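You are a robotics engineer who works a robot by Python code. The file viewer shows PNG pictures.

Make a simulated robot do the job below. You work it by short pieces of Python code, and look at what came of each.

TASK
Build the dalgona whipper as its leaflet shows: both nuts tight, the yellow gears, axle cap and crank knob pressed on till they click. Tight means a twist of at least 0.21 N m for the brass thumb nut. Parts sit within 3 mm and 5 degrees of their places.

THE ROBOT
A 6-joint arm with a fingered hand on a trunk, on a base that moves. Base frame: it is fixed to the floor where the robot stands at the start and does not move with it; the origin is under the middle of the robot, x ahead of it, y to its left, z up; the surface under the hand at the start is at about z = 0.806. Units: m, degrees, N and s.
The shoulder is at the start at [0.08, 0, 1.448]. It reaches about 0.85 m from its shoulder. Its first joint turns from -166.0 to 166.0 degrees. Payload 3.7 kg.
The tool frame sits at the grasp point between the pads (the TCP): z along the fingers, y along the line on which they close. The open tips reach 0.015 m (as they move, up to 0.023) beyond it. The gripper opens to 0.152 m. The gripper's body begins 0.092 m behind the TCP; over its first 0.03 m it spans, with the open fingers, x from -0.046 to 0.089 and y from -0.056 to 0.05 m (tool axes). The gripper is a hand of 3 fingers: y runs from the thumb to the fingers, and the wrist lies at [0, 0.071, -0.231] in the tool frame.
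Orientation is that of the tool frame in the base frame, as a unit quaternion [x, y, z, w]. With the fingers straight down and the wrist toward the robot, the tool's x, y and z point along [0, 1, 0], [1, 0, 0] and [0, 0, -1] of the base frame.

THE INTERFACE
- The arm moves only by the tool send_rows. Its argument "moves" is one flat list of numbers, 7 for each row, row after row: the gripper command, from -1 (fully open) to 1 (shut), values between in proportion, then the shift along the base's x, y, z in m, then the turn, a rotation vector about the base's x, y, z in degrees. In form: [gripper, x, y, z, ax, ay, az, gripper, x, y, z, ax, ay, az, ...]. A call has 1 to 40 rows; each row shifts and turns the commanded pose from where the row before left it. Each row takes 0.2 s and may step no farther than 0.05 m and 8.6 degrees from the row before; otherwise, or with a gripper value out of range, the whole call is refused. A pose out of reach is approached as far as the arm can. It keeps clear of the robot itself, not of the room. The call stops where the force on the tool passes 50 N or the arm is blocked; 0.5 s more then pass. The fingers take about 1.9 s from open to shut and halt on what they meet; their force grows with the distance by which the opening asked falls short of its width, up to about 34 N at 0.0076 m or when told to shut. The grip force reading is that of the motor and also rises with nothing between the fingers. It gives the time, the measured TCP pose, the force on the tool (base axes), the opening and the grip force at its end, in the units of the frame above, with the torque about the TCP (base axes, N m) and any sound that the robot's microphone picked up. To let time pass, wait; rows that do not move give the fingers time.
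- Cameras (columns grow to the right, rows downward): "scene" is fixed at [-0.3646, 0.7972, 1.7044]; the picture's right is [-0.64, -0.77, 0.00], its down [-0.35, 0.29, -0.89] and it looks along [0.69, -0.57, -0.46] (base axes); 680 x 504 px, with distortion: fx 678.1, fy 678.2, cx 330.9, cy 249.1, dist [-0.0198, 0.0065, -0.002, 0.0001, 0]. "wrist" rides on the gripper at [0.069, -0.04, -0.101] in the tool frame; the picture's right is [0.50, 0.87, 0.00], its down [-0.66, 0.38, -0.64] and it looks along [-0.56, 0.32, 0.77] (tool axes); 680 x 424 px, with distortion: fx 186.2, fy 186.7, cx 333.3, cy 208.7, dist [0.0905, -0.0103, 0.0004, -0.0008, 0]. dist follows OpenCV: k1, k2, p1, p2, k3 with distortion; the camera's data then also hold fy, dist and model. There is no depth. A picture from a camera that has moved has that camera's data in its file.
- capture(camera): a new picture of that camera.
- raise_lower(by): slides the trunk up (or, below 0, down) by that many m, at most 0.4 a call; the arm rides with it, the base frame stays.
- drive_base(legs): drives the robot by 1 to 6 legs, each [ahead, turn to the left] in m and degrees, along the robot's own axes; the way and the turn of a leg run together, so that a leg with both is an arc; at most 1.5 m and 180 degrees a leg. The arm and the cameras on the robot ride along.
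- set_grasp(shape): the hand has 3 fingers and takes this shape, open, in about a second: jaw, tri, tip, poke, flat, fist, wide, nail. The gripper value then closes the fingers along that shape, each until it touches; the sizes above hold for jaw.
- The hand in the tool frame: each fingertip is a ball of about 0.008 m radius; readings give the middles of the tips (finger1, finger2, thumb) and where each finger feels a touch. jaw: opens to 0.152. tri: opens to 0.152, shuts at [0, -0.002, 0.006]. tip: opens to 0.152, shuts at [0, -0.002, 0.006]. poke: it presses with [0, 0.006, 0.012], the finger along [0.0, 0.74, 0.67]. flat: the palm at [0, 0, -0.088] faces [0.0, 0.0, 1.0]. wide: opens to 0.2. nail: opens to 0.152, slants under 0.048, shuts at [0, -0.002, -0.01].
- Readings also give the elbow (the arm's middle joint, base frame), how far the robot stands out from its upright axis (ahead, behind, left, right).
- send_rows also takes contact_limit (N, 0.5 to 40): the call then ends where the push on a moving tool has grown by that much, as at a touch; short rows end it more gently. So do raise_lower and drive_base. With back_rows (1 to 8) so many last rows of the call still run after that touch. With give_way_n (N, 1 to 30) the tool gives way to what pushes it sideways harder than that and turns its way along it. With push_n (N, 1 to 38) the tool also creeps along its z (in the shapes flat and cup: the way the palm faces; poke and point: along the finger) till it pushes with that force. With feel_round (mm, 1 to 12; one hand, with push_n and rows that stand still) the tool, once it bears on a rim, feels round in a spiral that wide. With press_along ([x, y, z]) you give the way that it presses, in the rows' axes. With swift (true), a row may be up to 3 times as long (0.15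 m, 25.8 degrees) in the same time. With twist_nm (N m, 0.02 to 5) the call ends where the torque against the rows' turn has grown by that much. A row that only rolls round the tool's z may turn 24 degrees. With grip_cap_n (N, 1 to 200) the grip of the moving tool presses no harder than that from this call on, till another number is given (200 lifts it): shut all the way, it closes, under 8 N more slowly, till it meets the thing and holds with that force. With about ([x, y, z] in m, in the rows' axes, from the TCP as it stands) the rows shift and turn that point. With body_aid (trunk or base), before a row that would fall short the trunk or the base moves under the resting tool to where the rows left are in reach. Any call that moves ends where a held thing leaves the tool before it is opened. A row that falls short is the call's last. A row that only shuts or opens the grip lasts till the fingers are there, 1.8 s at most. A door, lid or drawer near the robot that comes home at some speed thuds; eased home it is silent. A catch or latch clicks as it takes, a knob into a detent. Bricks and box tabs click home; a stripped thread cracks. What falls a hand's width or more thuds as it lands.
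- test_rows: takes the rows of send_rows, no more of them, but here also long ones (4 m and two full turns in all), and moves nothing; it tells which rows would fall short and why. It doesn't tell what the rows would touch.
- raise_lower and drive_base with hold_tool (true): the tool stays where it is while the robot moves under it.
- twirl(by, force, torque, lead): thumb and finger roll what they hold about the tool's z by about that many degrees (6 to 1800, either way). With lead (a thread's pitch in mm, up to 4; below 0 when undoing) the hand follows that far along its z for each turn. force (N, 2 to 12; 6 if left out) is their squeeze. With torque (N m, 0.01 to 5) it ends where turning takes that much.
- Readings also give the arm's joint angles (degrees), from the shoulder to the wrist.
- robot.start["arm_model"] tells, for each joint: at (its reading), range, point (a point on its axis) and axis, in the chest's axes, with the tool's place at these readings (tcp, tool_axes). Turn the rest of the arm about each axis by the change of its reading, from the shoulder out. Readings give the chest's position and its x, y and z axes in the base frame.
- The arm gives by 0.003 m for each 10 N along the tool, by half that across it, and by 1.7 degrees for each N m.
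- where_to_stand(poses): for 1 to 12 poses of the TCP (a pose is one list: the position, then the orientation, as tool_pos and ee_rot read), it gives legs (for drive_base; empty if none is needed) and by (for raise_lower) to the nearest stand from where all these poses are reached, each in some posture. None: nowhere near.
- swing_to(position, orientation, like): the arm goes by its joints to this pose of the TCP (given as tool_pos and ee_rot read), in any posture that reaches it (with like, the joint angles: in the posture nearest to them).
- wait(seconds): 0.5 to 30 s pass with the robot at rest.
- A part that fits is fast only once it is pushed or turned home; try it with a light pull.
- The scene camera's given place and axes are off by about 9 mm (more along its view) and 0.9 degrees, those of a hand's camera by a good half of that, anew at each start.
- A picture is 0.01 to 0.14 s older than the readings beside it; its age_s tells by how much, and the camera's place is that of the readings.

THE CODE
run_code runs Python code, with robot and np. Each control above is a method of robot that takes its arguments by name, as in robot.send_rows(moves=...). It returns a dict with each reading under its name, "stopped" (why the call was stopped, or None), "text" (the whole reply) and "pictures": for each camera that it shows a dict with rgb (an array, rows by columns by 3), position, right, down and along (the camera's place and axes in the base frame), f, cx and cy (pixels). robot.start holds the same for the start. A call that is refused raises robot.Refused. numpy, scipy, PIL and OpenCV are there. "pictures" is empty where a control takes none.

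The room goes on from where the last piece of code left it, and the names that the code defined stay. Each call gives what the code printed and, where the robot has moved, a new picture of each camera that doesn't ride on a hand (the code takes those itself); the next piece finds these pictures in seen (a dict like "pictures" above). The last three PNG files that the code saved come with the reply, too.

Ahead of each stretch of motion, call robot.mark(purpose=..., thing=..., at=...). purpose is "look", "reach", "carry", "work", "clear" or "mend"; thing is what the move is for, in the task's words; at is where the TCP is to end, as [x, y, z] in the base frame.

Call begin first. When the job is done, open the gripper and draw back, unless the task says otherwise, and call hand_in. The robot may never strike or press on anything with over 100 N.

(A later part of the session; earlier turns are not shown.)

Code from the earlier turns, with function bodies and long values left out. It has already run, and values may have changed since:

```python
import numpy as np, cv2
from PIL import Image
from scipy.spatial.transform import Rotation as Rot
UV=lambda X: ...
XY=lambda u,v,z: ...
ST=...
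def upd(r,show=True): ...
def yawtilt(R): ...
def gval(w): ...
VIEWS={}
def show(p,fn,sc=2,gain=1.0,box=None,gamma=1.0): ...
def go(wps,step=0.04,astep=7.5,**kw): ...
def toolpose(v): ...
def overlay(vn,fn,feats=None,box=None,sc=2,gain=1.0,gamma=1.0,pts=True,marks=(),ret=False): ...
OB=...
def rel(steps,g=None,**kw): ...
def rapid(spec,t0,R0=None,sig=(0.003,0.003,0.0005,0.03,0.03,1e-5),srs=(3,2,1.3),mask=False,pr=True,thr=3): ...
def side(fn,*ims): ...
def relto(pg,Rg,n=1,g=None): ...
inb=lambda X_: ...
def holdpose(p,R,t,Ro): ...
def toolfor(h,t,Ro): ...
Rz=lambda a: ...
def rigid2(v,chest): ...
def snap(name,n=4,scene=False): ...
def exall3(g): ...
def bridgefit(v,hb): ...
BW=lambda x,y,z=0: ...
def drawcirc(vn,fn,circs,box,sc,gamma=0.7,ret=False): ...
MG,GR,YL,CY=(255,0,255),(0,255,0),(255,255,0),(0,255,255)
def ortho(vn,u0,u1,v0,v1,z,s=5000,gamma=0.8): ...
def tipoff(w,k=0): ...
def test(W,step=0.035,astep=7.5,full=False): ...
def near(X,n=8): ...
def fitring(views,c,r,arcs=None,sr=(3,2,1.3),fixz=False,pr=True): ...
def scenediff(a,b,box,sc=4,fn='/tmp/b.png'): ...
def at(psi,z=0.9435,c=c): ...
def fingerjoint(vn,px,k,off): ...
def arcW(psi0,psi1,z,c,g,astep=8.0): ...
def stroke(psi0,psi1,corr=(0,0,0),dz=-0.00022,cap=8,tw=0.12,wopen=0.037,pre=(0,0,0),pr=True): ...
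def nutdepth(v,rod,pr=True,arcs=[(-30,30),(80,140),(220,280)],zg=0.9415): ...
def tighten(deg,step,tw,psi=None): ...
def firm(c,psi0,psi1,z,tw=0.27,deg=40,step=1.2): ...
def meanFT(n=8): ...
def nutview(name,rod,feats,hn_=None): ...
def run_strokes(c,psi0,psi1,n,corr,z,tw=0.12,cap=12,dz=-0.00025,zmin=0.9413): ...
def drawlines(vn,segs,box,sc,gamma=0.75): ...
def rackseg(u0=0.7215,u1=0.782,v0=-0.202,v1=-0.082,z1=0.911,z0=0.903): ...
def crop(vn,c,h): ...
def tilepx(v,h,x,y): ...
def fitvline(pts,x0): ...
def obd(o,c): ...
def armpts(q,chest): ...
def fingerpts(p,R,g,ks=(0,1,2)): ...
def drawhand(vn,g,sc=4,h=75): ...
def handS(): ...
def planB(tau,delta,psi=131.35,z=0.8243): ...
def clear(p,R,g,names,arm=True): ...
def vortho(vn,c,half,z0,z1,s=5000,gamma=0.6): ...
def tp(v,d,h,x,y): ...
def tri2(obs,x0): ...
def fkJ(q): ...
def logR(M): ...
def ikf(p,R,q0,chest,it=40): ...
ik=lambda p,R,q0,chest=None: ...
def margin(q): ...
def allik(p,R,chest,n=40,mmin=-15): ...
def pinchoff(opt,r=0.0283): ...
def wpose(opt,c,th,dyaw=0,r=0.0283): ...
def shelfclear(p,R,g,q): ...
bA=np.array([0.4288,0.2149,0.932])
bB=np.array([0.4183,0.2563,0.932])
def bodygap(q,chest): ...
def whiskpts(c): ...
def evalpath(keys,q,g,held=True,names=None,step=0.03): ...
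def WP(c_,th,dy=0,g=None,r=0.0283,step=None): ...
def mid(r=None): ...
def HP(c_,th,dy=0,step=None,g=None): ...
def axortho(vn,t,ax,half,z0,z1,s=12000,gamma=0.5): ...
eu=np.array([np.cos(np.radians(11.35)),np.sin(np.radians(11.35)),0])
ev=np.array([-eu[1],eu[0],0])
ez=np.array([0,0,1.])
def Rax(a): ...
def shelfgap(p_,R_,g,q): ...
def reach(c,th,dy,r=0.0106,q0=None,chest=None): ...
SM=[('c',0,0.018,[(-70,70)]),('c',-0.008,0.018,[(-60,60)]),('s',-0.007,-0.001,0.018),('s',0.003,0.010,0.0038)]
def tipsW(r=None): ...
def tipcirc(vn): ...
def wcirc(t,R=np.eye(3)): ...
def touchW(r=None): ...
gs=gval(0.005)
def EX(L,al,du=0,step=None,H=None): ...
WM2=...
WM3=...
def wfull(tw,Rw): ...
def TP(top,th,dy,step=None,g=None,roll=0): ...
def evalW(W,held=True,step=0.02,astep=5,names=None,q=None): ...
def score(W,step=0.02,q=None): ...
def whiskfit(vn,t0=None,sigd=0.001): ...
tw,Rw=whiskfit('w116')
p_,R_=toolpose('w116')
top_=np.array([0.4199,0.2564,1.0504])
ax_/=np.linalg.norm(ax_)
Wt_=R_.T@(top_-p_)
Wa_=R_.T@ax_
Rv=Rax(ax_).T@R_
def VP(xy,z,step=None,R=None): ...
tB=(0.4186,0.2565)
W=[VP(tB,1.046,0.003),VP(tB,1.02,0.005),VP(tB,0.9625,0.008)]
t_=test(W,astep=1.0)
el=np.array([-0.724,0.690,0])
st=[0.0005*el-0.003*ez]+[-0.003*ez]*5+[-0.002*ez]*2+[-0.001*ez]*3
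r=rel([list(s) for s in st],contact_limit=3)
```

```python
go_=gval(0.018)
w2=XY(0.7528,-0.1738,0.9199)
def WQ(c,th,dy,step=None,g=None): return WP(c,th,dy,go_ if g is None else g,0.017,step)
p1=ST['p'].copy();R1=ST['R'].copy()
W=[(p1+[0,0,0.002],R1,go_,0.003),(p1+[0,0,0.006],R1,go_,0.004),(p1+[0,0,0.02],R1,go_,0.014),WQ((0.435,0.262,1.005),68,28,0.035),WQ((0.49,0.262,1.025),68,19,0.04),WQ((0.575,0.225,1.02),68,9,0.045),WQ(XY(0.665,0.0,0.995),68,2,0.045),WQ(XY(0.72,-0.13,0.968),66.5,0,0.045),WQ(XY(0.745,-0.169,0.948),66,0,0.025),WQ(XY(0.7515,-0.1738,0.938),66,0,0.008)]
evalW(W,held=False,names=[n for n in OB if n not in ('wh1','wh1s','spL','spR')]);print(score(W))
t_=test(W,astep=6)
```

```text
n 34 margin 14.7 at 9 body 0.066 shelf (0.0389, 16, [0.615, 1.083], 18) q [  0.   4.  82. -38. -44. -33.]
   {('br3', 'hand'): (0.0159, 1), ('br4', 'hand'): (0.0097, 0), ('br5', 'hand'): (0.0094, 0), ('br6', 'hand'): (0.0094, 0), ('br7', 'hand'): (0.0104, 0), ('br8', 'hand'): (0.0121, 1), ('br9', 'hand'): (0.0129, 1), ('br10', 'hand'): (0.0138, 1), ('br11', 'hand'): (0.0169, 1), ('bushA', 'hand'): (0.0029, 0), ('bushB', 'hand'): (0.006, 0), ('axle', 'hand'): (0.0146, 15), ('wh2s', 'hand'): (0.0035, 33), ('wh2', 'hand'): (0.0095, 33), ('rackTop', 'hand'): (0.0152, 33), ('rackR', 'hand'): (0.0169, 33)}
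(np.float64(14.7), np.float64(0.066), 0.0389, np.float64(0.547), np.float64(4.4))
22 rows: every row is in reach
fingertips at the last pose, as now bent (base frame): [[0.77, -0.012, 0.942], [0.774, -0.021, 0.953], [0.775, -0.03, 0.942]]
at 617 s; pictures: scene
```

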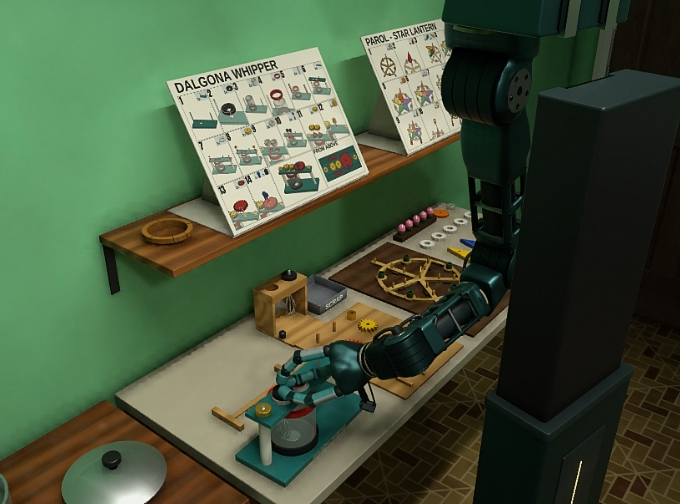

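```python
robot.mark(purpose='clear',thing='whisk',at=[float(x) for x in p1+[0,0,0.02]])
r=go(W[:3],astep=6)
snap('w119',n=3,scene=True)
print(tipsW(),touchW())
if not r.get('touch') and r['stopped'] is None:
    W2=[WQ((0.435,0.262,1.01),68,28,0.035),WQ((0.49,0.262,1.033),68,19,0.04),WQ((0.575,0.225,1.028),68,9,0.045)]+W[6:]
    t_=test(W2,astep=6)
    if 'every row' in t_:
        robot.mark(purpose='reach',thing='second whisk',at=[float(x) for x in W2[-1][0]])
        r=go(W2,astep=6)
        snap('w120',n=6,scene=True)
        t2,_=rapid({'w120':SM[:3]},w2,None,sig=(0.003,0.003,0.001,1e-4,1e-4,1e-5));print('whisk',UV(t2),tipsW())
        drawcirc('w120','b.png',wcirc(t2)+tipcirc('w120'),(260,115,410,235),7,gamma=0.6)
show(VIEWS['w119'],'a.png',5,gamma=0.6,box=(220,70,450,230))
```

```text
t 617.6 p [0.4137 0.252  0.9768] yaw 105.22 tilt 69.11 F [-0.1, 0.0, -0.9] T [-0.01, -0.01, 0.02] w 0.0174 gf 0.1 q [-95.5, -25.3, 0.0, 112.1, -53.8, -88.9, 13.7] STOP: None
   > joints allow a turn about the tool's z of: [90.0, -140.0]
[[0.4491, 0.1788, 0.9669], [0.463, 0.1704, 0.9882], [0.4647, 0.1555, 0.9658]] []
19 rows: every row is in reach
fingertips at the last pose, as now bent (base frame): [[0.769, -0.009, 0.938], [0.78, -0.021, 0.958], [0.775, -0.037, 0.938]]
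t 621.9 p [ 0.7714 -0.0232  0.9478] yaw 71.48 tilt 65.83 F [-0.2, 0.0, -0.6] T [-0.01, 0.0, -0.03] w 0.0179 gf 0.0 q [0.4, 4.6, 0.0, 81.0, -37.7, -44.5, -33.6] STOP: None
   > joints allow a turn about the tool's z of: [250.0, -80.0]
fit [ 0.7725 -0.0231  0.9197] axis [0. 0. 1.] yaw 0.00 sd [0.36 0.1  0.04 0.1  0.1  0.01] [('w120', 'c', 19, 0.45), ('w120', 'c', 16, 0.18), ('w120', 's', 24, 0.1)]
whisk [ 0.7528 -0.1747  0.9197] [[0.7531, -0.159, 0.9368], [0.7646, -0.1739, 0.9617], [0.753, -0.1883, 0.9373]]
at 622 s; pictures: scene, b.png, a.png
```

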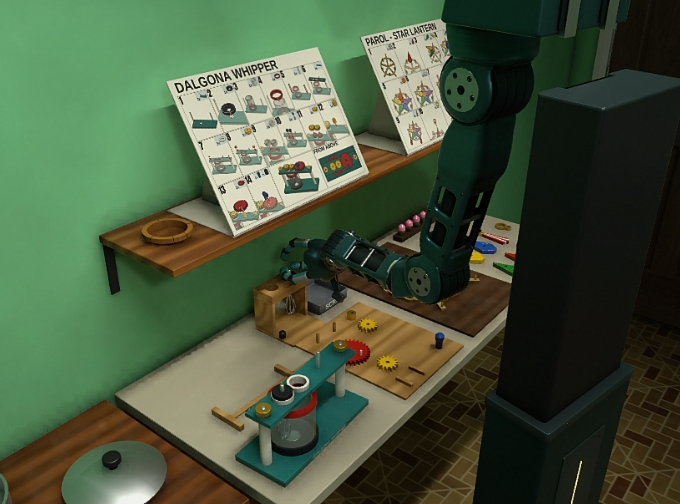

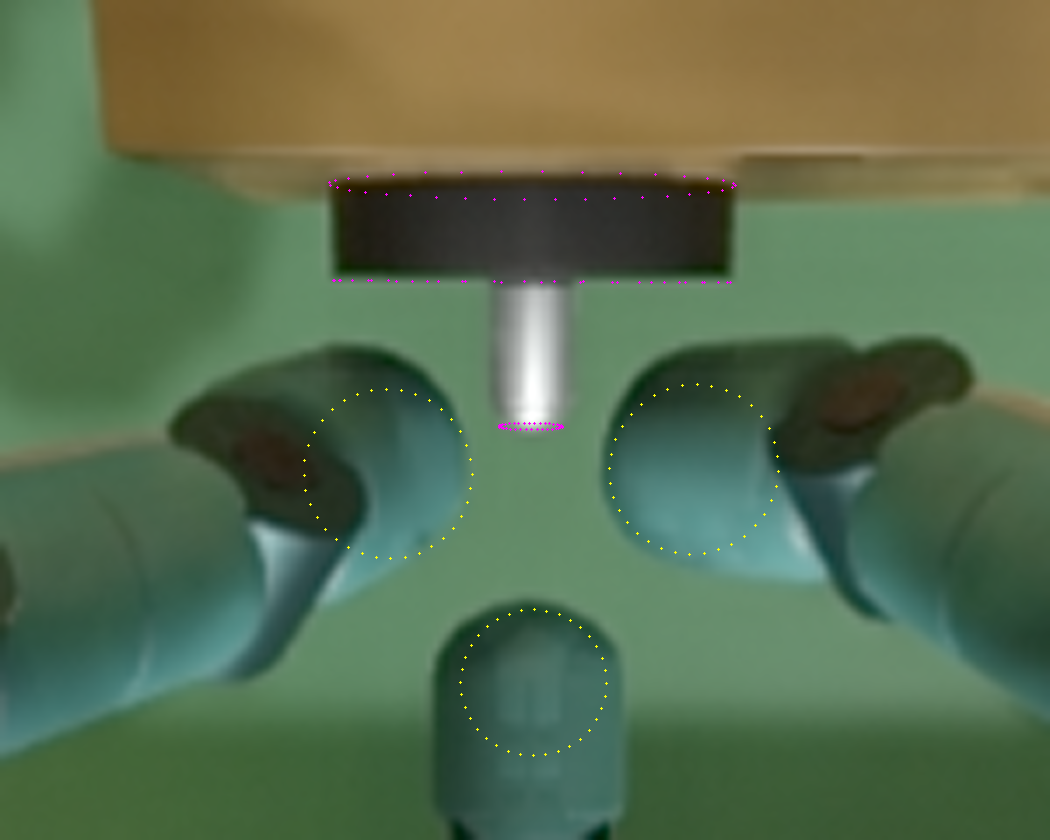

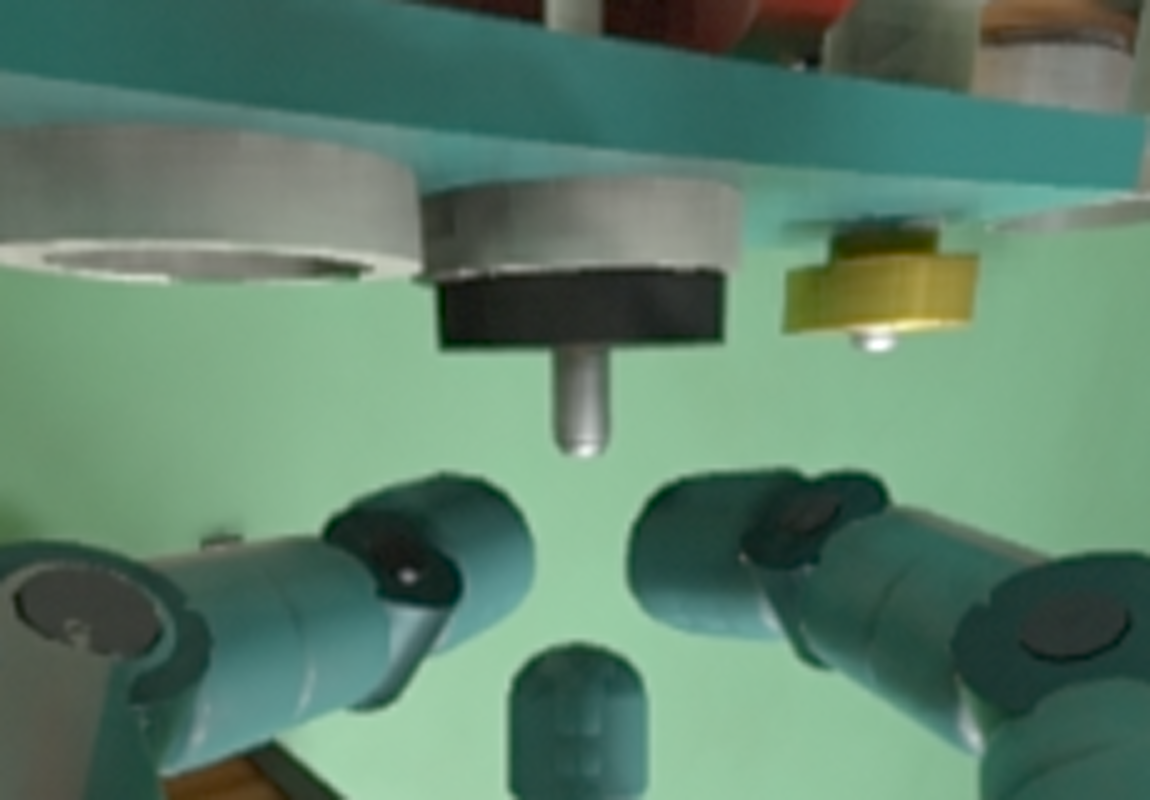

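```python
st=[-0.0003*eu-0.0005*ev-0.003*ez,-0.003*ez,-0.0015*ez]+[-0.0008*ez]*4
r=rel([list(s) for s in st],contact_limit=2.0)
print(tipsW(),touchW())
if r.get('touch') and ST['p'][2]<0.940:
    r=rel([list(-0.0005*ez)+[0,0,0,gs],list(-0.0007*ez)+[0,0,0,gs],[0,0,0,0,0,0,gs],[0,0,0,0,0,0,gs]],grip_cap_n=8)
snap('w121',n=4)
print(r['fingertips']);print(tipsW(),touchW())
t1,R1=rapid({'w121':[SM[0],SM[1],SM[2]]},w2,None,sig=(0.001,0.003,0.001,0.03,1e-4,1e-5));print('whisk',UV(t1))
drawcirc('w121','a.png',wcirc(t1,R1)+tipcirc('w121'),(260,125,410,235),8,gamma=0.6)
```

```text
t 624.0 p [ 0.77   -0.0226  0.9395] yaw 71.34 tilt 65.86 F [-0.2, 0.1, 1.4] T [0.01, -0.02, 0.0] w 0.018 gf 0.1 q [0.4, 4.7, 0.0, 78.8, -39.0, -42.9, -31.7] STOP: stopped in row 7: the force on the tool changed by as much as was asked; the commanded pose now lies on the row's line, as far along as the tool got
   > touch: [[0.0221, 0.0064, 0.0117], -, [0.0058, -0.0243, 0.0094]]
   > joints allow a turn about the tool's z of: [250.0, -80.0]
   > stopped in row 7: the force on the tool changed by as much as was asked; the commanded pose now lies on the row's line, as far along as the tool got
[[0.7521, -0.1601, 0.9294], [0.7635, -0.1731, 0.9536], [0.7519, -0.1874, 0.9292]] [[0.7546, -0.1571, 0.9202], None, [0.7521, -0.1918, 0.9199]]
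t 625.3 p [ 0.7703 -0.0219  0.9374] yaw 71.50 tilt 65.77 F [0.0, -0.9, 0.1] T [0.01, 0.02, 0.02] w 0.0089 gf 7.8 q [0.2, 4.9, 0.0, 78.5, -39.2, -42.8, -31.4] STOP: None
   > mean force: [-0.38, -0.19, 0.18]
   > touch: [[0.0067, 0.0013, 0.0076], [0.0021, -0.0007, 0.0051], [0.0013, -0.0068, 0.006]]
   > joints allow a turn about the tool's z of: [250.0, -80.0]
[[0.0096, 0.0047, 0.005], [-0.0025, 0.0018, 0.0016], [-0.0001, -0.0112, 0.0047]]
[[0.7533, -0.1642, 0.9305], [0.7539, -0.1728, 0.9402], [0.7532, -0.1828, 0.9311]] [[0.756, -0.1686, 0.9302], [0.7549, -0.1726, 0.934], [0.7548, -0.1783, 0.9314]]
fit [ 0.7727 -0.0216  0.9204] axis [-0.      0.0026  1.    ] yaw 0.00 sd [0.36 0.09 0.05 4.71 0.1  0.01] [('w121', 'c', 14, 0.47), ('w121', 'c', 16, 0.24), ('w121', 's', 22, 0.06)]
whisk [ 0.7533 -0.1732  0.9204]
at 625 s; pictures: scene, a.png
```

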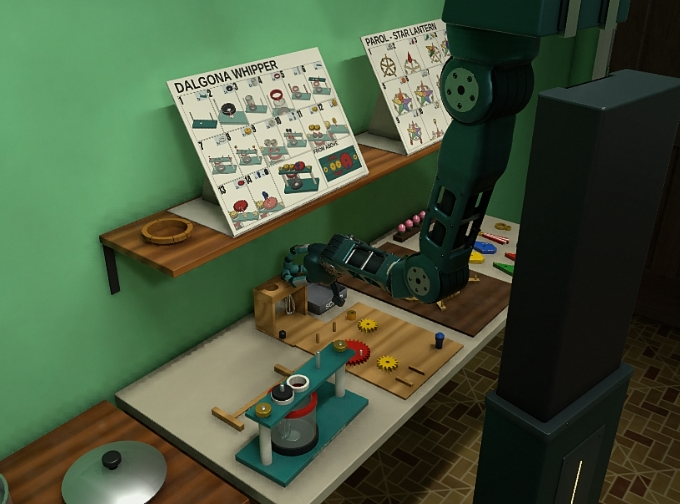

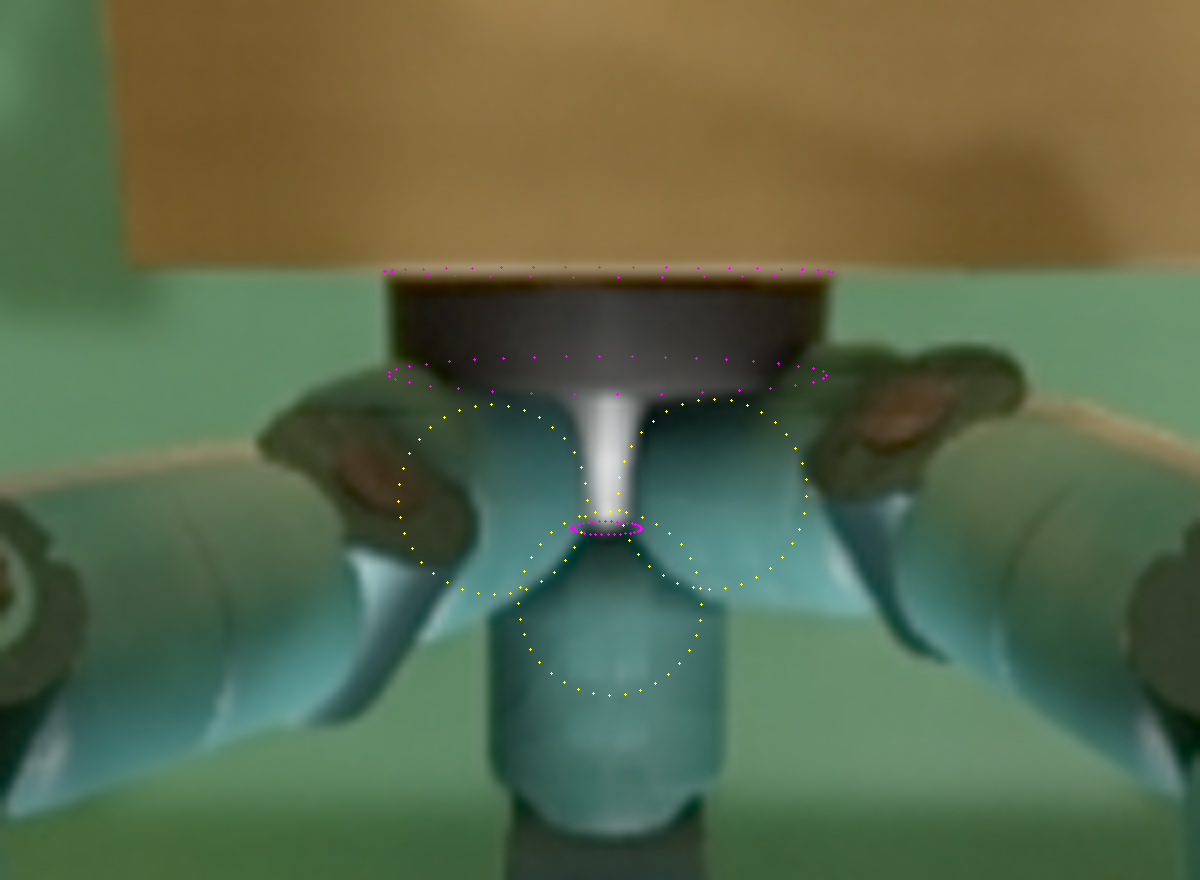

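```python
r=upd(robot.wait(seconds=0.5))
snap('w122',n=4)
print(r['fingertips']);print(tipsW(),touchW())
t1,R1=rapid({'w122':[SM[0],SM[1],SM[2]]},w2,None,sig=(0.001,0.003,0.001,0.03,1e-4,1e-5));print('whisk',UV(t1))
ims=[overlay(v,None,[],(295,150,380,215),9,gamma=0.55,ret=True,pts=False) for v in ('w112','w122')]
Image.fromarray(np.hstack(ims)).save('a.png')
```

```text
t 625.8 p [ 0.7703 -0.0219  0.9374] yaw 71.50 tilt 65.77 F [-0.9, -0.2, -0.4] T [0.01, -0.04, 0.0] w 0.0088 gf 8.0 q [0.2, 4.9, 0.0, 78.5, -39.2, -42.8, -31.4] STOP: None
   > mean force: [-0.01, -0.03, 0.02]
   > touch: [[0.0056, 0.0016, 0.0074], [0.0019, -0.0006, 0.0043], [0.0018, -0.0067, 0.0074]]
[[0.0096, 0.0047, 0.005], [-0.0025, 0.0018, 0.0016], [-0.0001, -0.0112, 0.0047]]
[[0.7533, -0.1642, 0.9305], [0.7539, -0.1728, 0.9402], [0.7532, -0.1828, 0.9311]] [[0.7562, -0.1689, 0.9313], [0.7543, -0.1727, 0.9345], [0.7559, -0.178, 0.9305]]
fit [ 0.7726 -0.0216  0.9204] axis [-0.     -0.0011  1.    ] yaw -0.00 sd [0.35 0.09 0.05 4.45 0.1  0.01] [('w122', 'c', 11, 0.25), ('w122', 'c', 16, 0.12), ('w122', 's', 22, 0.07)]
whisk [ 0.7532 -0.1732  0.9204]
at 626 s; pictures: scene, a.png
```

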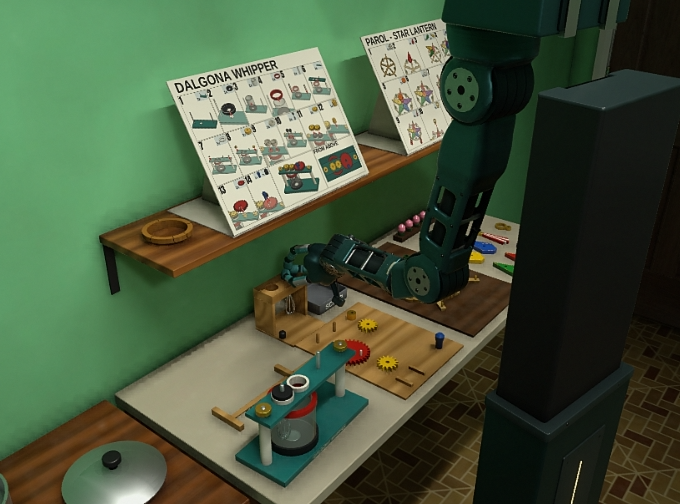

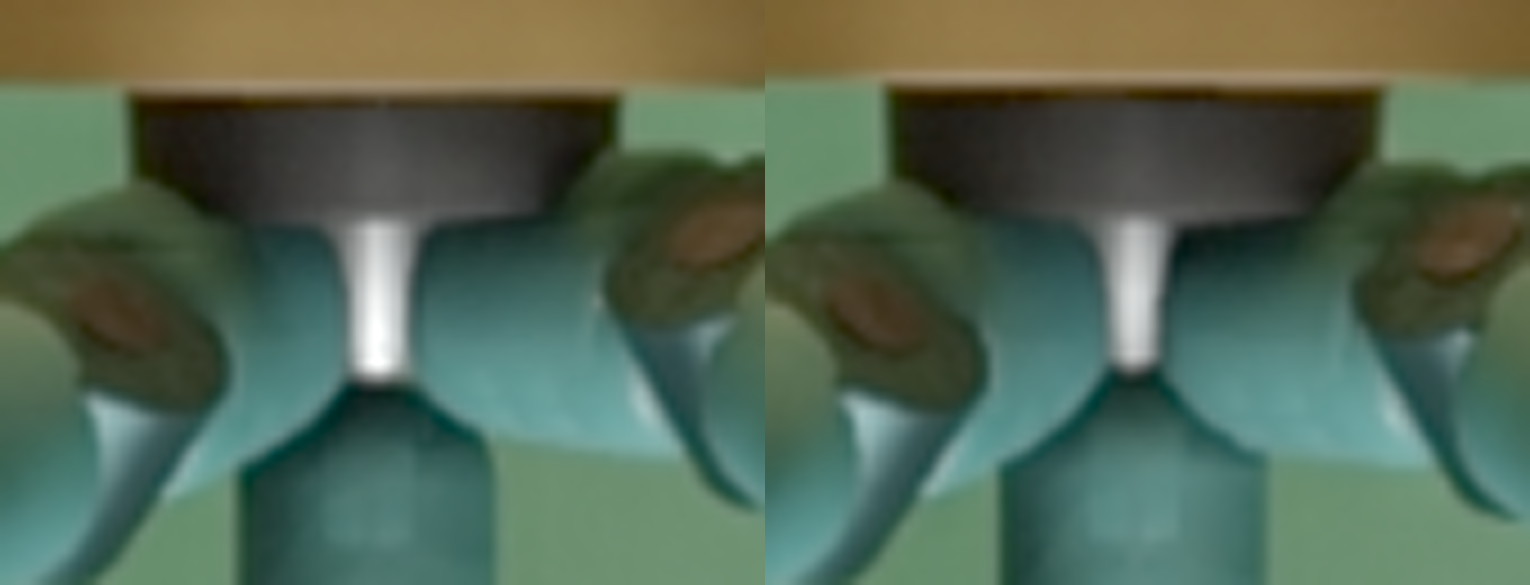

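```python
p0,R0=ST['p'].copy(),ST['R'].copy()
c0=XY(0.7538,-0.1734,0.9300);Hc=XY(0.7532,-0.1734,0.902)
W=[EX(0.0325,0,step=0.003),EX(0.05,0,step=0.006),EX(0.0675,2,step=0.006)]
robot.mark(purpose='carry',thing='second whisk',at=[float(x) for x in W[-1][0]])
r=go(W,contact_limit=3)
snap('w123',n=4)
print(r['fingertips']);print(tipsW(),touchW())
th_,_=rapid({'w123':[('c',0,0.0154,None)]},XY(0.7528,-0.1738,0.9122),None,sig=(0.003,0.003,0.0005,1e-4,1e-4,1e-5));print('hole',UV(th_))
Ra=Rot.from_rotvec(-np.radians(2)*ev).as_matrix()
tw,Rw=rapid({'w123':WM2},XY(0.7515,-0.1735,0.9602),Ra,sig=(0.001,0.003,0.001,0.03,0.03,1e-5));print(UV(tw),[round(Rw[:,2]@e,3) for e in (eu,ev)],UV(tw-0.058*Rw[:,2]))
ims=[overlay(v,None,[],(295,65,380,215),7,gamma=0.55,ret=True,pts=False) for v in ('w113','w123')]
Image.fromarray(np.hstack(ims)).save('a.png')
```

```text
t 628.0 p [ 0.7666 -0.0232  0.9762] yaw 71.14 tilt 67.78 F [0.3, 0.1, -0.5] T [0.0, 0.03, 0.04] w 0.0078 gf 7.0 q [0.6, 2.4, 0.0, 88.6, -35.0, -47.2, -36.7] STOP: None
   > touch: [[0.0069, 0.0008, 0.0068], [0.0017, -0.0007, 0.0057], [0.0019, -0.0061, 0.0062]]
   > joints allow a turn about the tool's z of: [250.0, -80.0]
[[0.01, 0.0056, 0.0052], [-0.0039, 0.0023, 0.002], [-0.0005, -0.012, 0.0062]]
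[[0.7494, -0.1639, 0.9693], [0.7504, -0.1737, 0.9801], [0.7504, -0.1844, 0.9691]] [[0.751, -0.1696, 0.9689], [0.7514, -0.1735, 0.9728], [0.7508, -0.1781, 0.9699]]
fit [ 0.7716 -0.0233  0.9122] axis [0. 0. 1.] yaw 0.00 sd [0.69 0.18 0.19 0.1  0.1  0.01] [('w123', 'c', 47, 0.08)]
hole [ 0.7519 -0.1747  0.9122]
fit [ 0.7733 -0.0219  0.9606] axis [-0.0596 -0.0268  0.9979] yaw -0.06 sd [ 0.48  0.14  0.13  4.07 10.35  0.01] [('w123', 'c', 13, 0.28), ('w123', 'c', 7, 0.1), ('w123', 's', 24, 0.12), ('w123', 's', 24, 0.22), ('w123', 'c', 14, 0.08)]
[ 0.7538 -0.1737  0.9606] [np.float64(-0.064), np.float64(-0.015)] [ 0.7575 -0.1728  0.9027]
at 628 s; pictures: scene, a.png
```

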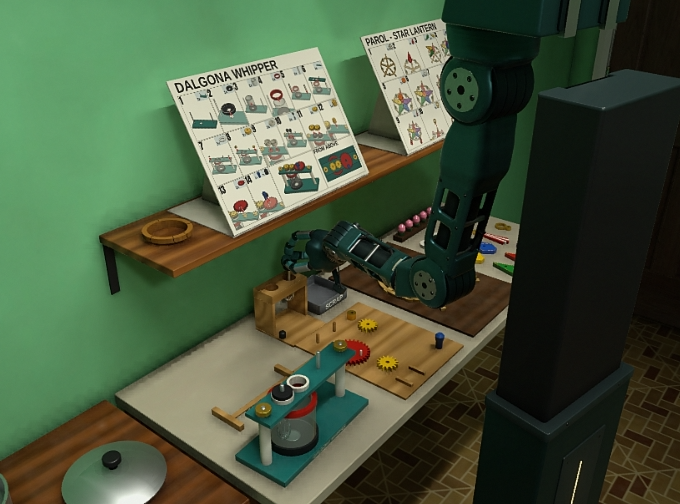

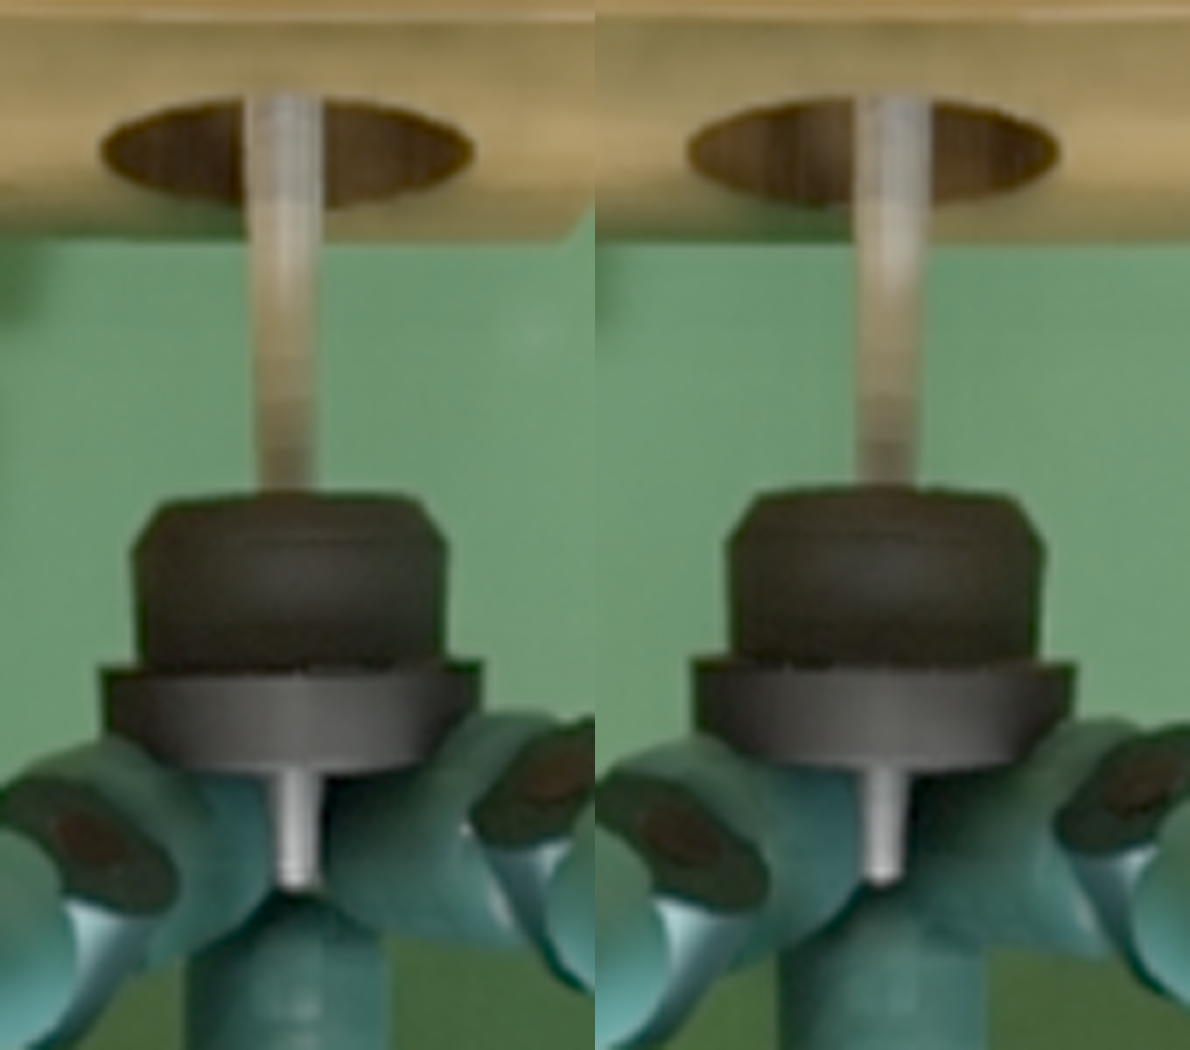

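```python
base_=EX(0.0675,2);dp=ST['p']-base_[0];dp[2]=0;print(dp)
H2=Hc+dp-0.0015*eu-0.0024*ev
W=[EX(0.078,4,step=0.006,H=H2),EX(0.09,6,step=0.006,H=H2),EX(0.11,9,step=0.006,H=H2),EX(0.1365,12,step=0.006,H=H2)]
print(score(W))
robot.mark(purpose='carry',thing='second whisk',at=[float(x) for x in W[-1][0]])
r=go(W,contact_limit=3)
snap('w124',n=6,scene=True)
print(r['fingertips']);print(tipsW(),touchW())
Ra=Rot.from_rotvec(-np.radians(10)*ev).as_matrix()
tc=[x for x in touchW()];pc=(np.array(XY(*tc[0]))+XY(*tc[2]))/2
tw,Rw=rapid({'w124':WM3},pc-0.009*Ra[:,2],Ra,sig=(0.001,0.003,0.002,0.06,0.06,1e-5));print(UV(tw),[round(Rw[:,2]@e,3) for e in (eu,ev)],'tip',UV(tw-0.110*Rw[:,2]))
ims=[overlay(v,None,[],(295,0,380,215),5,gamma=0.55,ret=True,pts=False) for v in ('w115','w124')]
Image.fromarray(np.hstack(ims)).save('a.png')
show(VIEWS['Sw124'],'c.png',9,gamma=0.6,box=(250,205,340,310))
```

```text
[-0.001  -0.0009  0.    ]
(np.float64(43.5), np.float64(0.088), 0.0152, np.float64(0.072), np.float64(2.9))
t 631.6 p [ 0.7389 -0.0337  1.043 ] yaw 71.34 tilt 77.95 F [0.3, 1.2, 0.0] T [-0.02, 0.02, 0.01] w 0.0087 gf 7.7 q [3.5, -5.5, 0.0, 103.7, -31.7, -43.4, -37.8] STOP: None
   > touch: [[0.006, 0.0012, 0.0068], [0.0023, -0.0021, 0.0037], [0.0012, -0.0052, 0.0073]]
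   > joints allow a turn about the tool's z of: [250.0, -70.0]
[[0.0098, 0.0063, 0.0072], [-0.0038, 0.0026, 0.0011], [-0.0003, -0.0119, 0.0047]]
[[0.7234, -0.1671, 1.0368], [0.7195, -0.1771, 1.0478], [0.7209, -0.1879, 1.037]] [[0.7232, -0.1734, 1.0376], [0.7205, -0.1782, 1.0398], [0.7239, -0.1814, 1.0384]]
fit [ 0.7482 -0.0307  1.029 ] axis [-0.2282 -0.0363  0.9729] yaw -0.20 sd [ 0.51  0.14  0.1   3.89 11.8   0.01] [('w124', 'c', 12, 0.48), ('w124', 'c', 7, 0.11), ('w124', 's', 24, 0.07), ('w124', 's', 24, 0.32), ('w124', 'c', 14, 0.13)]
[ 0.7275 -0.1774  1.029 ] [np.float64(-0.231), np.float64(0.009)] tip [ 0.7529 -0.1784  0.922 ]
at 632 s; pictures: scene, a.png, c.png
```

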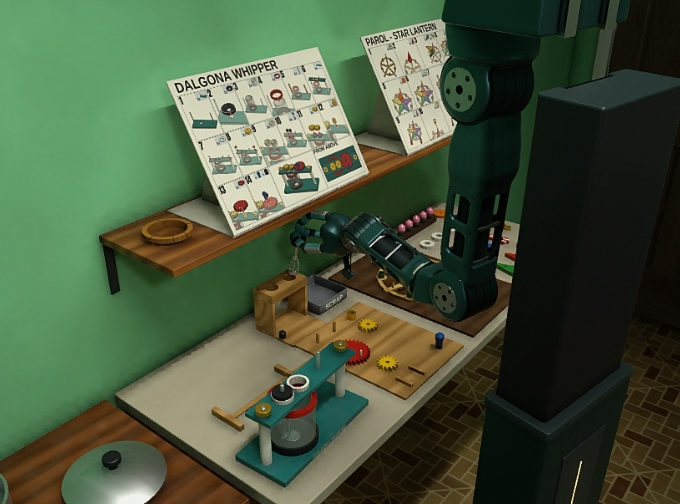

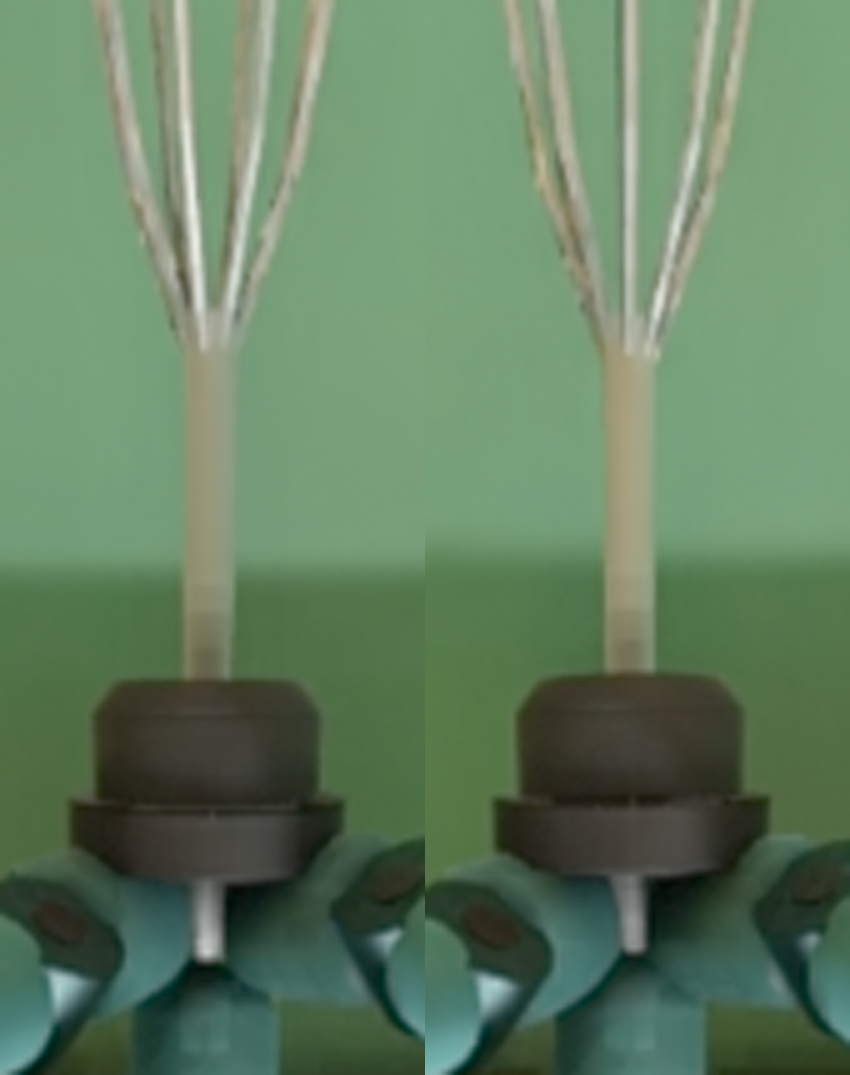

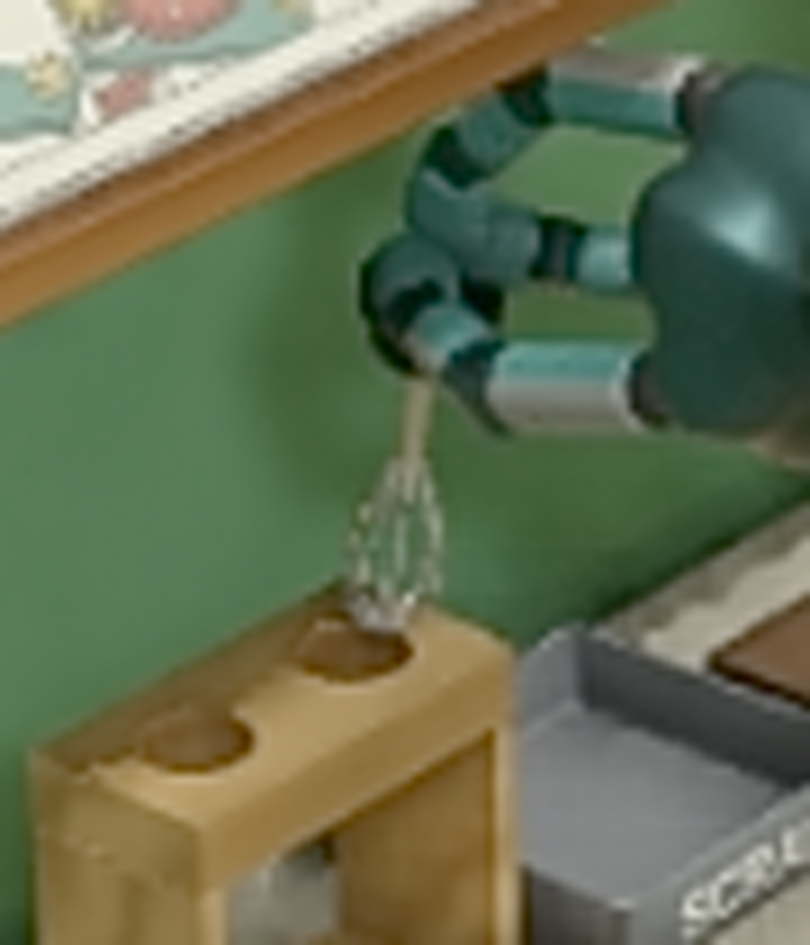

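```python
axw=-0.20*eu+0.009*ev+0.9798*ez
twc=XY(0.7245,-0.1773,1.0283)
Wt_=ST['R'].T@(twc-ST['p']);Wa_=ST['R'].T@axw/np.linalg.norm(axw)
print(Wt_,Wa_)
print({k:OB[k] for k in ('wh1','wh1s','bushB')})
def shiftob(o,d):
    o=list(o);return o
topA=np.array([bA[0],bA[1],0.932+0.110+0.008])
W=[TP(XY(0.719,-0.176,1.031),78,0,0.006),TP(XY(0.705,-0.16,1.0315),78,0,0.012),TP(XY(0.687,-0.085,1.031),78,0,0.027),TP(XY(0.655,0.02,1.032),75.5,3,0.028),TP((0.57,0.225,1.048),70.5,11,0.028),TP((bA[0]+0.05,bA[1]+0.01,1.056),67.5,23,0.026),TP(topA+[0.013,0.002,0.002],66.6,28.5,0.019),TP(topA,66.4,30,0.007)]
evalW(W,names=[n for n in OB if n not in ('wh1','wh1s','wh2','wh2s','table','mat','spL','spR')]);print(score(W))
t_=test(W,astep=5)
if 'every row' in t_ and score(W)[2]>0.009:
    robot.mark(purpose='carry',thing='second whisk',at=[float(x) for x in W[-1][0]])
    r=go(W,astep=5)
    snap('w125',n=6,scene=True)
    print(r['fingertips']);print(tipsW(),touchW())
    tw,Rw=whiskfit('w125')
    p_,R_=toolpose('w125');print('pred',p_+R_@Wt_,R_@Wa_,'tip',tw-0.1*Rw[:,2],'bA',bA)
    drawcirc('Sw125','b.png',wfull(p_+R_@Wt_,Rax(R_@Wa_))+[(bA,0.0154,YL),(bA,0.0205,YL)],(268,312,328,397),12,gamma=0.7)
    drawcirc('w125','a.png',wfull(p_+R_@Wt_,Rax(R_@Wa_)),(285,0,385,200),5,gamma=0.6)
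    show(VIEWS['Sw125'],'c.png',12,gamma=0.7,box=(268,312,328,397))
```

```text
[ 0.0117 -0.0066  0.0101] [-0.7884  0.4676 -0.3997]
{'wh1': ('c', np.float64(0.7622), np.float64(0.0365), 0.018, 0.92), 'wh1s': ('c', np.float64(0.7622), np.float64(0.0365), 0.0035, 0.933), 'bushB': ('c', 0.4183, 0.2563, 0.0206, 0.932)}
n 28 margin 9.9 at 27 body 0.044 shelf (0.0113, 16, [0.632, 1.107], 10) q [ -94.  -29.  135.  -55. -105.   -3.]
   {('rackTop', 'whisk'): (0.0083, 0), ('rackR', 'whisk'): (0.0147, 0), ('rackL', 'whisk'): (0.0173, 7), ('bushA', 'whisk'): (0.008, 27), ('br5', 'whisk'): (0.016, 27), ('br6', 'whisk'): (0.016, 27), ('br7', 'whisk'): (0.016, 27), ('br8', 'whisk'): (0.016, 27), ('bushB', 'whisk'): (0.0182, 27)}
(np.float64(9.9), np.float64(0.044), 0.0113, np.float64(0.458), np.float64(5.3))
23 rows: every row is in reach
fingertips at the last pose, as now bent (base frame): [[0.422, 0.222, 1.058], [0.428, 0.214, 1.069], [0.435, 0.207, 1.059]]
t 636.8 p [0.4266 0.2135 1.0659] yaw 101.37 tilt 66.20 F [0.4, -0.7, 0.5] T [0.01, 0.01, -0.01] w 0.0076 gf 8.2 q [-93.6, -28.2, 0.0, 134.9, -55.3, -105.3, -3.4] STOP: None
   > touch: [[0.0061, 0.0016, 0.0062], [0.0016, -0.002, 0.0041], [0.0019, -0.006, 0.007]]
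   > joints allow a turn about the tool's z of: [80.0, -130.0]
[[0.0104, 0.0057, 0.0044], [-0.0032, 0.0015, 0.0019], [-0.0005, -0.0116, 0.0063]]
[[0.4565, 0.1348, 1.0582], [0.4631, 0.1266, 1.0681], [0.4684, 0.1181, 1.0583]] [[0.4613, 0.131, 1.0591], [0.4631, 0.1258, 1.0618], [0.4662, 0.1238, 1.0586]]
fit [0.4295 0.2164 1.0497] axis [-0.061  -0.032   0.9976] yaw -0.09 sd [0.36 0.32 0.13 6.77 7.39 0.01] [('w125', 'c', 9, 0.13), ('w125', 's', 24, 0.1), ('w125', 's', 24, 0.05), ('w125', 'c', 14, 0.2), ('Sw125', 's', 24, 0.48)]
pred [0.4293 0.2159 1.0493] [-0.0056  0.0144  0.9999] tip [0.4356 0.2196 0.9499] bA [0.4288 0.2149 0.932 ]
at 637 s; pictures: scene, b.png, a.png, c.png
```

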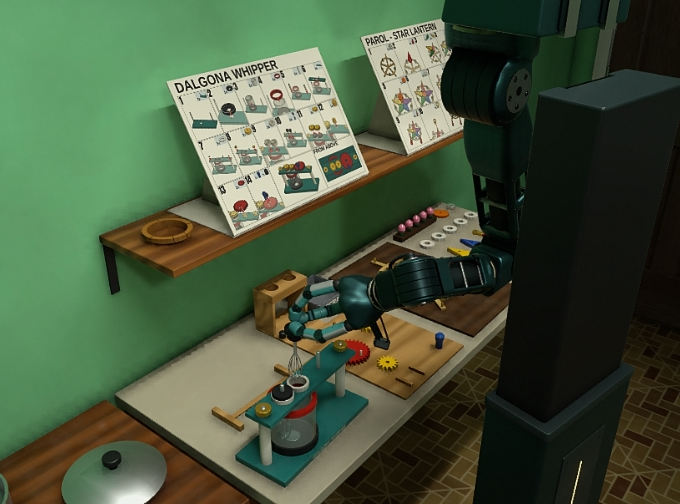

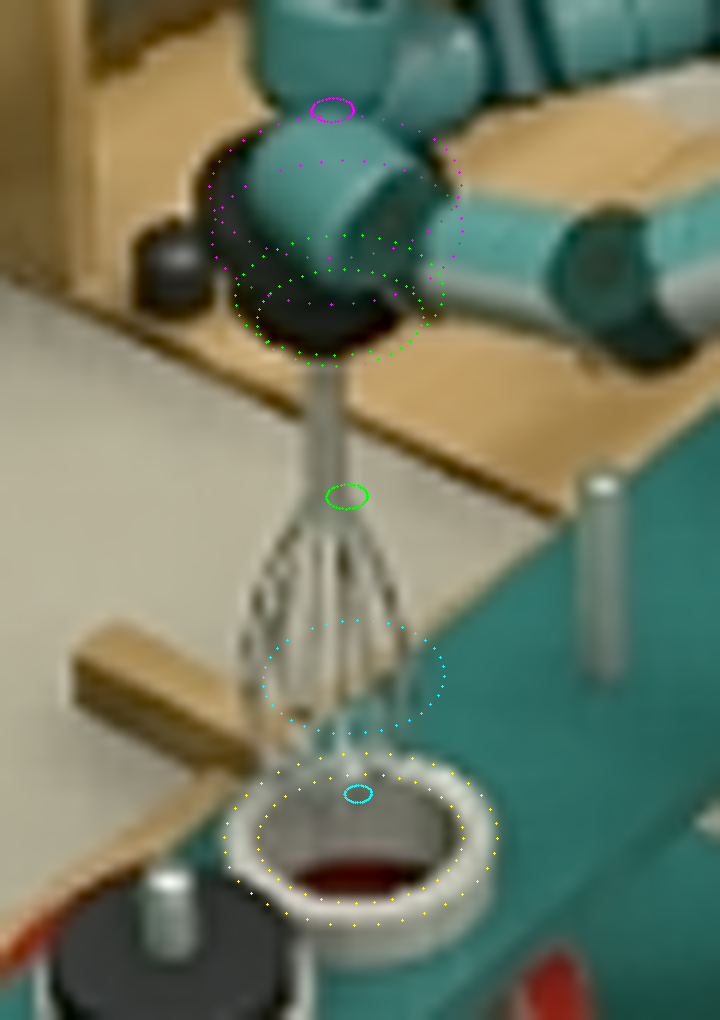

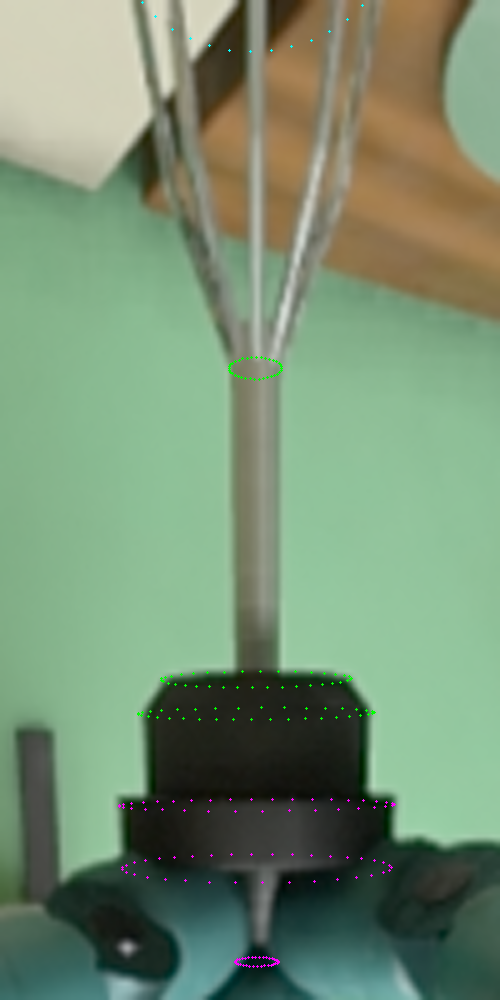

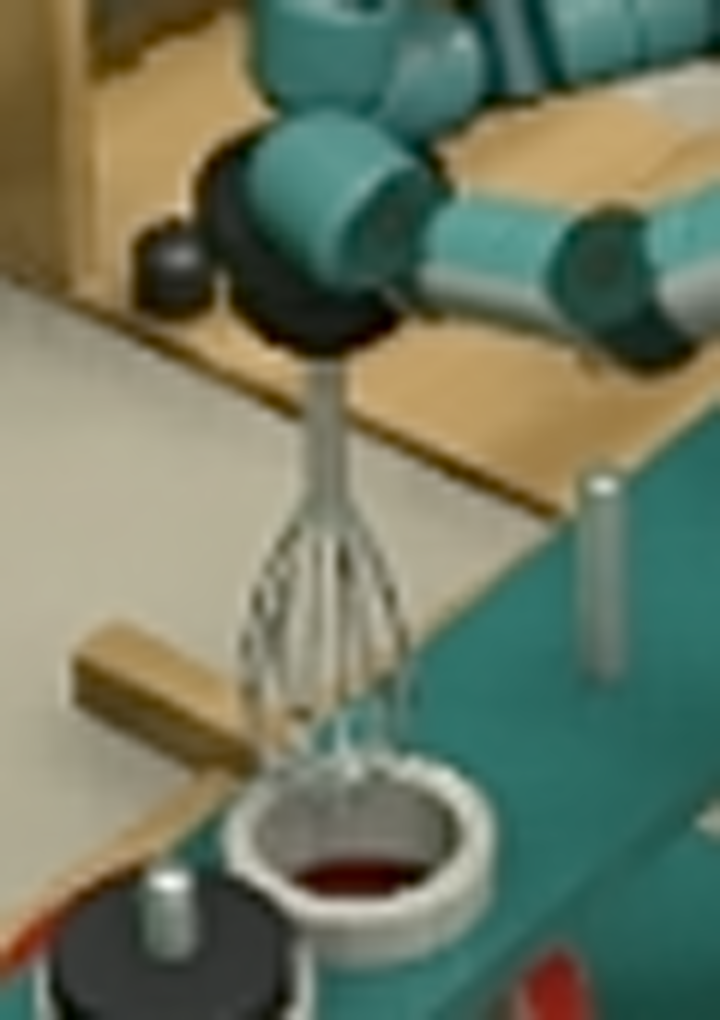

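```python
p_,R_=toolpose('w125');ST['p'],ST['R']=p_.copy(),R_.copy()
top_=np.array([0.4302,0.2167,1.0490]);ax_=np.array([-0.0251,-0.0028,1]);ax_/=np.linalg.norm(ax_)
Wt_=R_.T@(top_-p_);Wa_=R_.T@ax_
Rv=Rax(ax_).T@R_
Rv2=Rz(-3)@Rv
tA=(bA[0],bA[1])
OB['whB']=('c',bB[0],bB[1],0.018,0.940);OB['whBs']=('c',bB[0],bB[1],0.004,0.953)
for k in ('wh1','wh1s','wh2','wh2s'): OB.pop(k,None)
W=[VP(tA,1.045,0.003),VP(tA,1.02,0.005),VP(tA,0.9625,0.008,Rv2)]
print(yawtilt(Rv));evalW(W+[VP(tA,0.940,0.008,Rv2)],held=False,names=['axle','nutL','nutR','bushA','bushB','whB','whBs','br4','br5','br6','br7','br8','base','glass'])
t_=test(W,astep=1.0)
if 'every row' in t_:
    robot.mark(purpose='carry',thing='second whisk',at=[float(x) for x in VP(tA,0.940,None,Rv2)[0]])
    r=go(W,astep=1.0,contact_limit=2.5)
    snap('w126',n=6,scene=True)
    print(r['fingertips']);print(tipsW(),touchW())
    show(VIEWS['w126'],'a.png',3,gamma=0.7,box=(130,0,540,260))
    show(VIEWS['Sw126'],'b.png',7,gamma=0.7,box=(240,320,370,450))
```

```text
(np.float64(100.8559365875255), np.float64(64.9485184755834))
n 9 margin 9.7 at 0 body 0.089 shelf (0.1675, 20, [0.464, 1.085], 0) q [-94. -26. 111. -51. -95.  17.]
   {('axle', 'hand'): (0.0125, 8), ('bushA', 'hand'): (0.0082, 8), ('whB', 'hand'): (0.0115, 8), ('bushB', 'hand'): (0.0146, 8), ('br4', 'hand'): (0.0154, 8), ('br5', 'hand'): (0.0154, 8), ('br6', 'hand'): (0.0154, 8), ('br7', 'hand'): (0.0154, 8), ('br8', 'hand'): (0.0157, 8)}
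15 rows: every row is in reach
fingertips at the last pose, as now bent (base frame): [[0.421, 0.22, 0.972], [0.428, 0.213, 0.982], [0.434, 0.205, 0.972]]
t 641.0 p [0.4257 0.2125 0.9799] yaw 97.76 tilt 65.25 F [-0.4, -0.1, 0.2] T [0.02, 0.01, 0.01] w 0.0084 gf 7.8 q [-94.4, -26.9, 0.0, 116.4, -51.1, -97.9, 13.3] STOP: None
   > touch: [[0.0057, 0.0014, 0.0074], [0.0034, -0.0016, 0.0044], [0.0025, -0.0047, 0.0068]]
   > joints allow a turn about the tool's z of: [90.0, -150.0]
[[0.01, 0.0055, 0.0052], [-0.0026, 0.0024, 0.0011], [0.0002, -0.0111, 0.0044]]
[[0.4561, 0.1339, 0.9724], [0.4605, 0.1258, 0.9825], [0.4643, 0.1164, 0.9726]] [[0.4611, 0.13, 0.9729], [0.4606, 0.1255, 0.9745], [0.4637, 0.1236, 0.9728]]
at 641 s; pictures: scene, a.png, b.png
```

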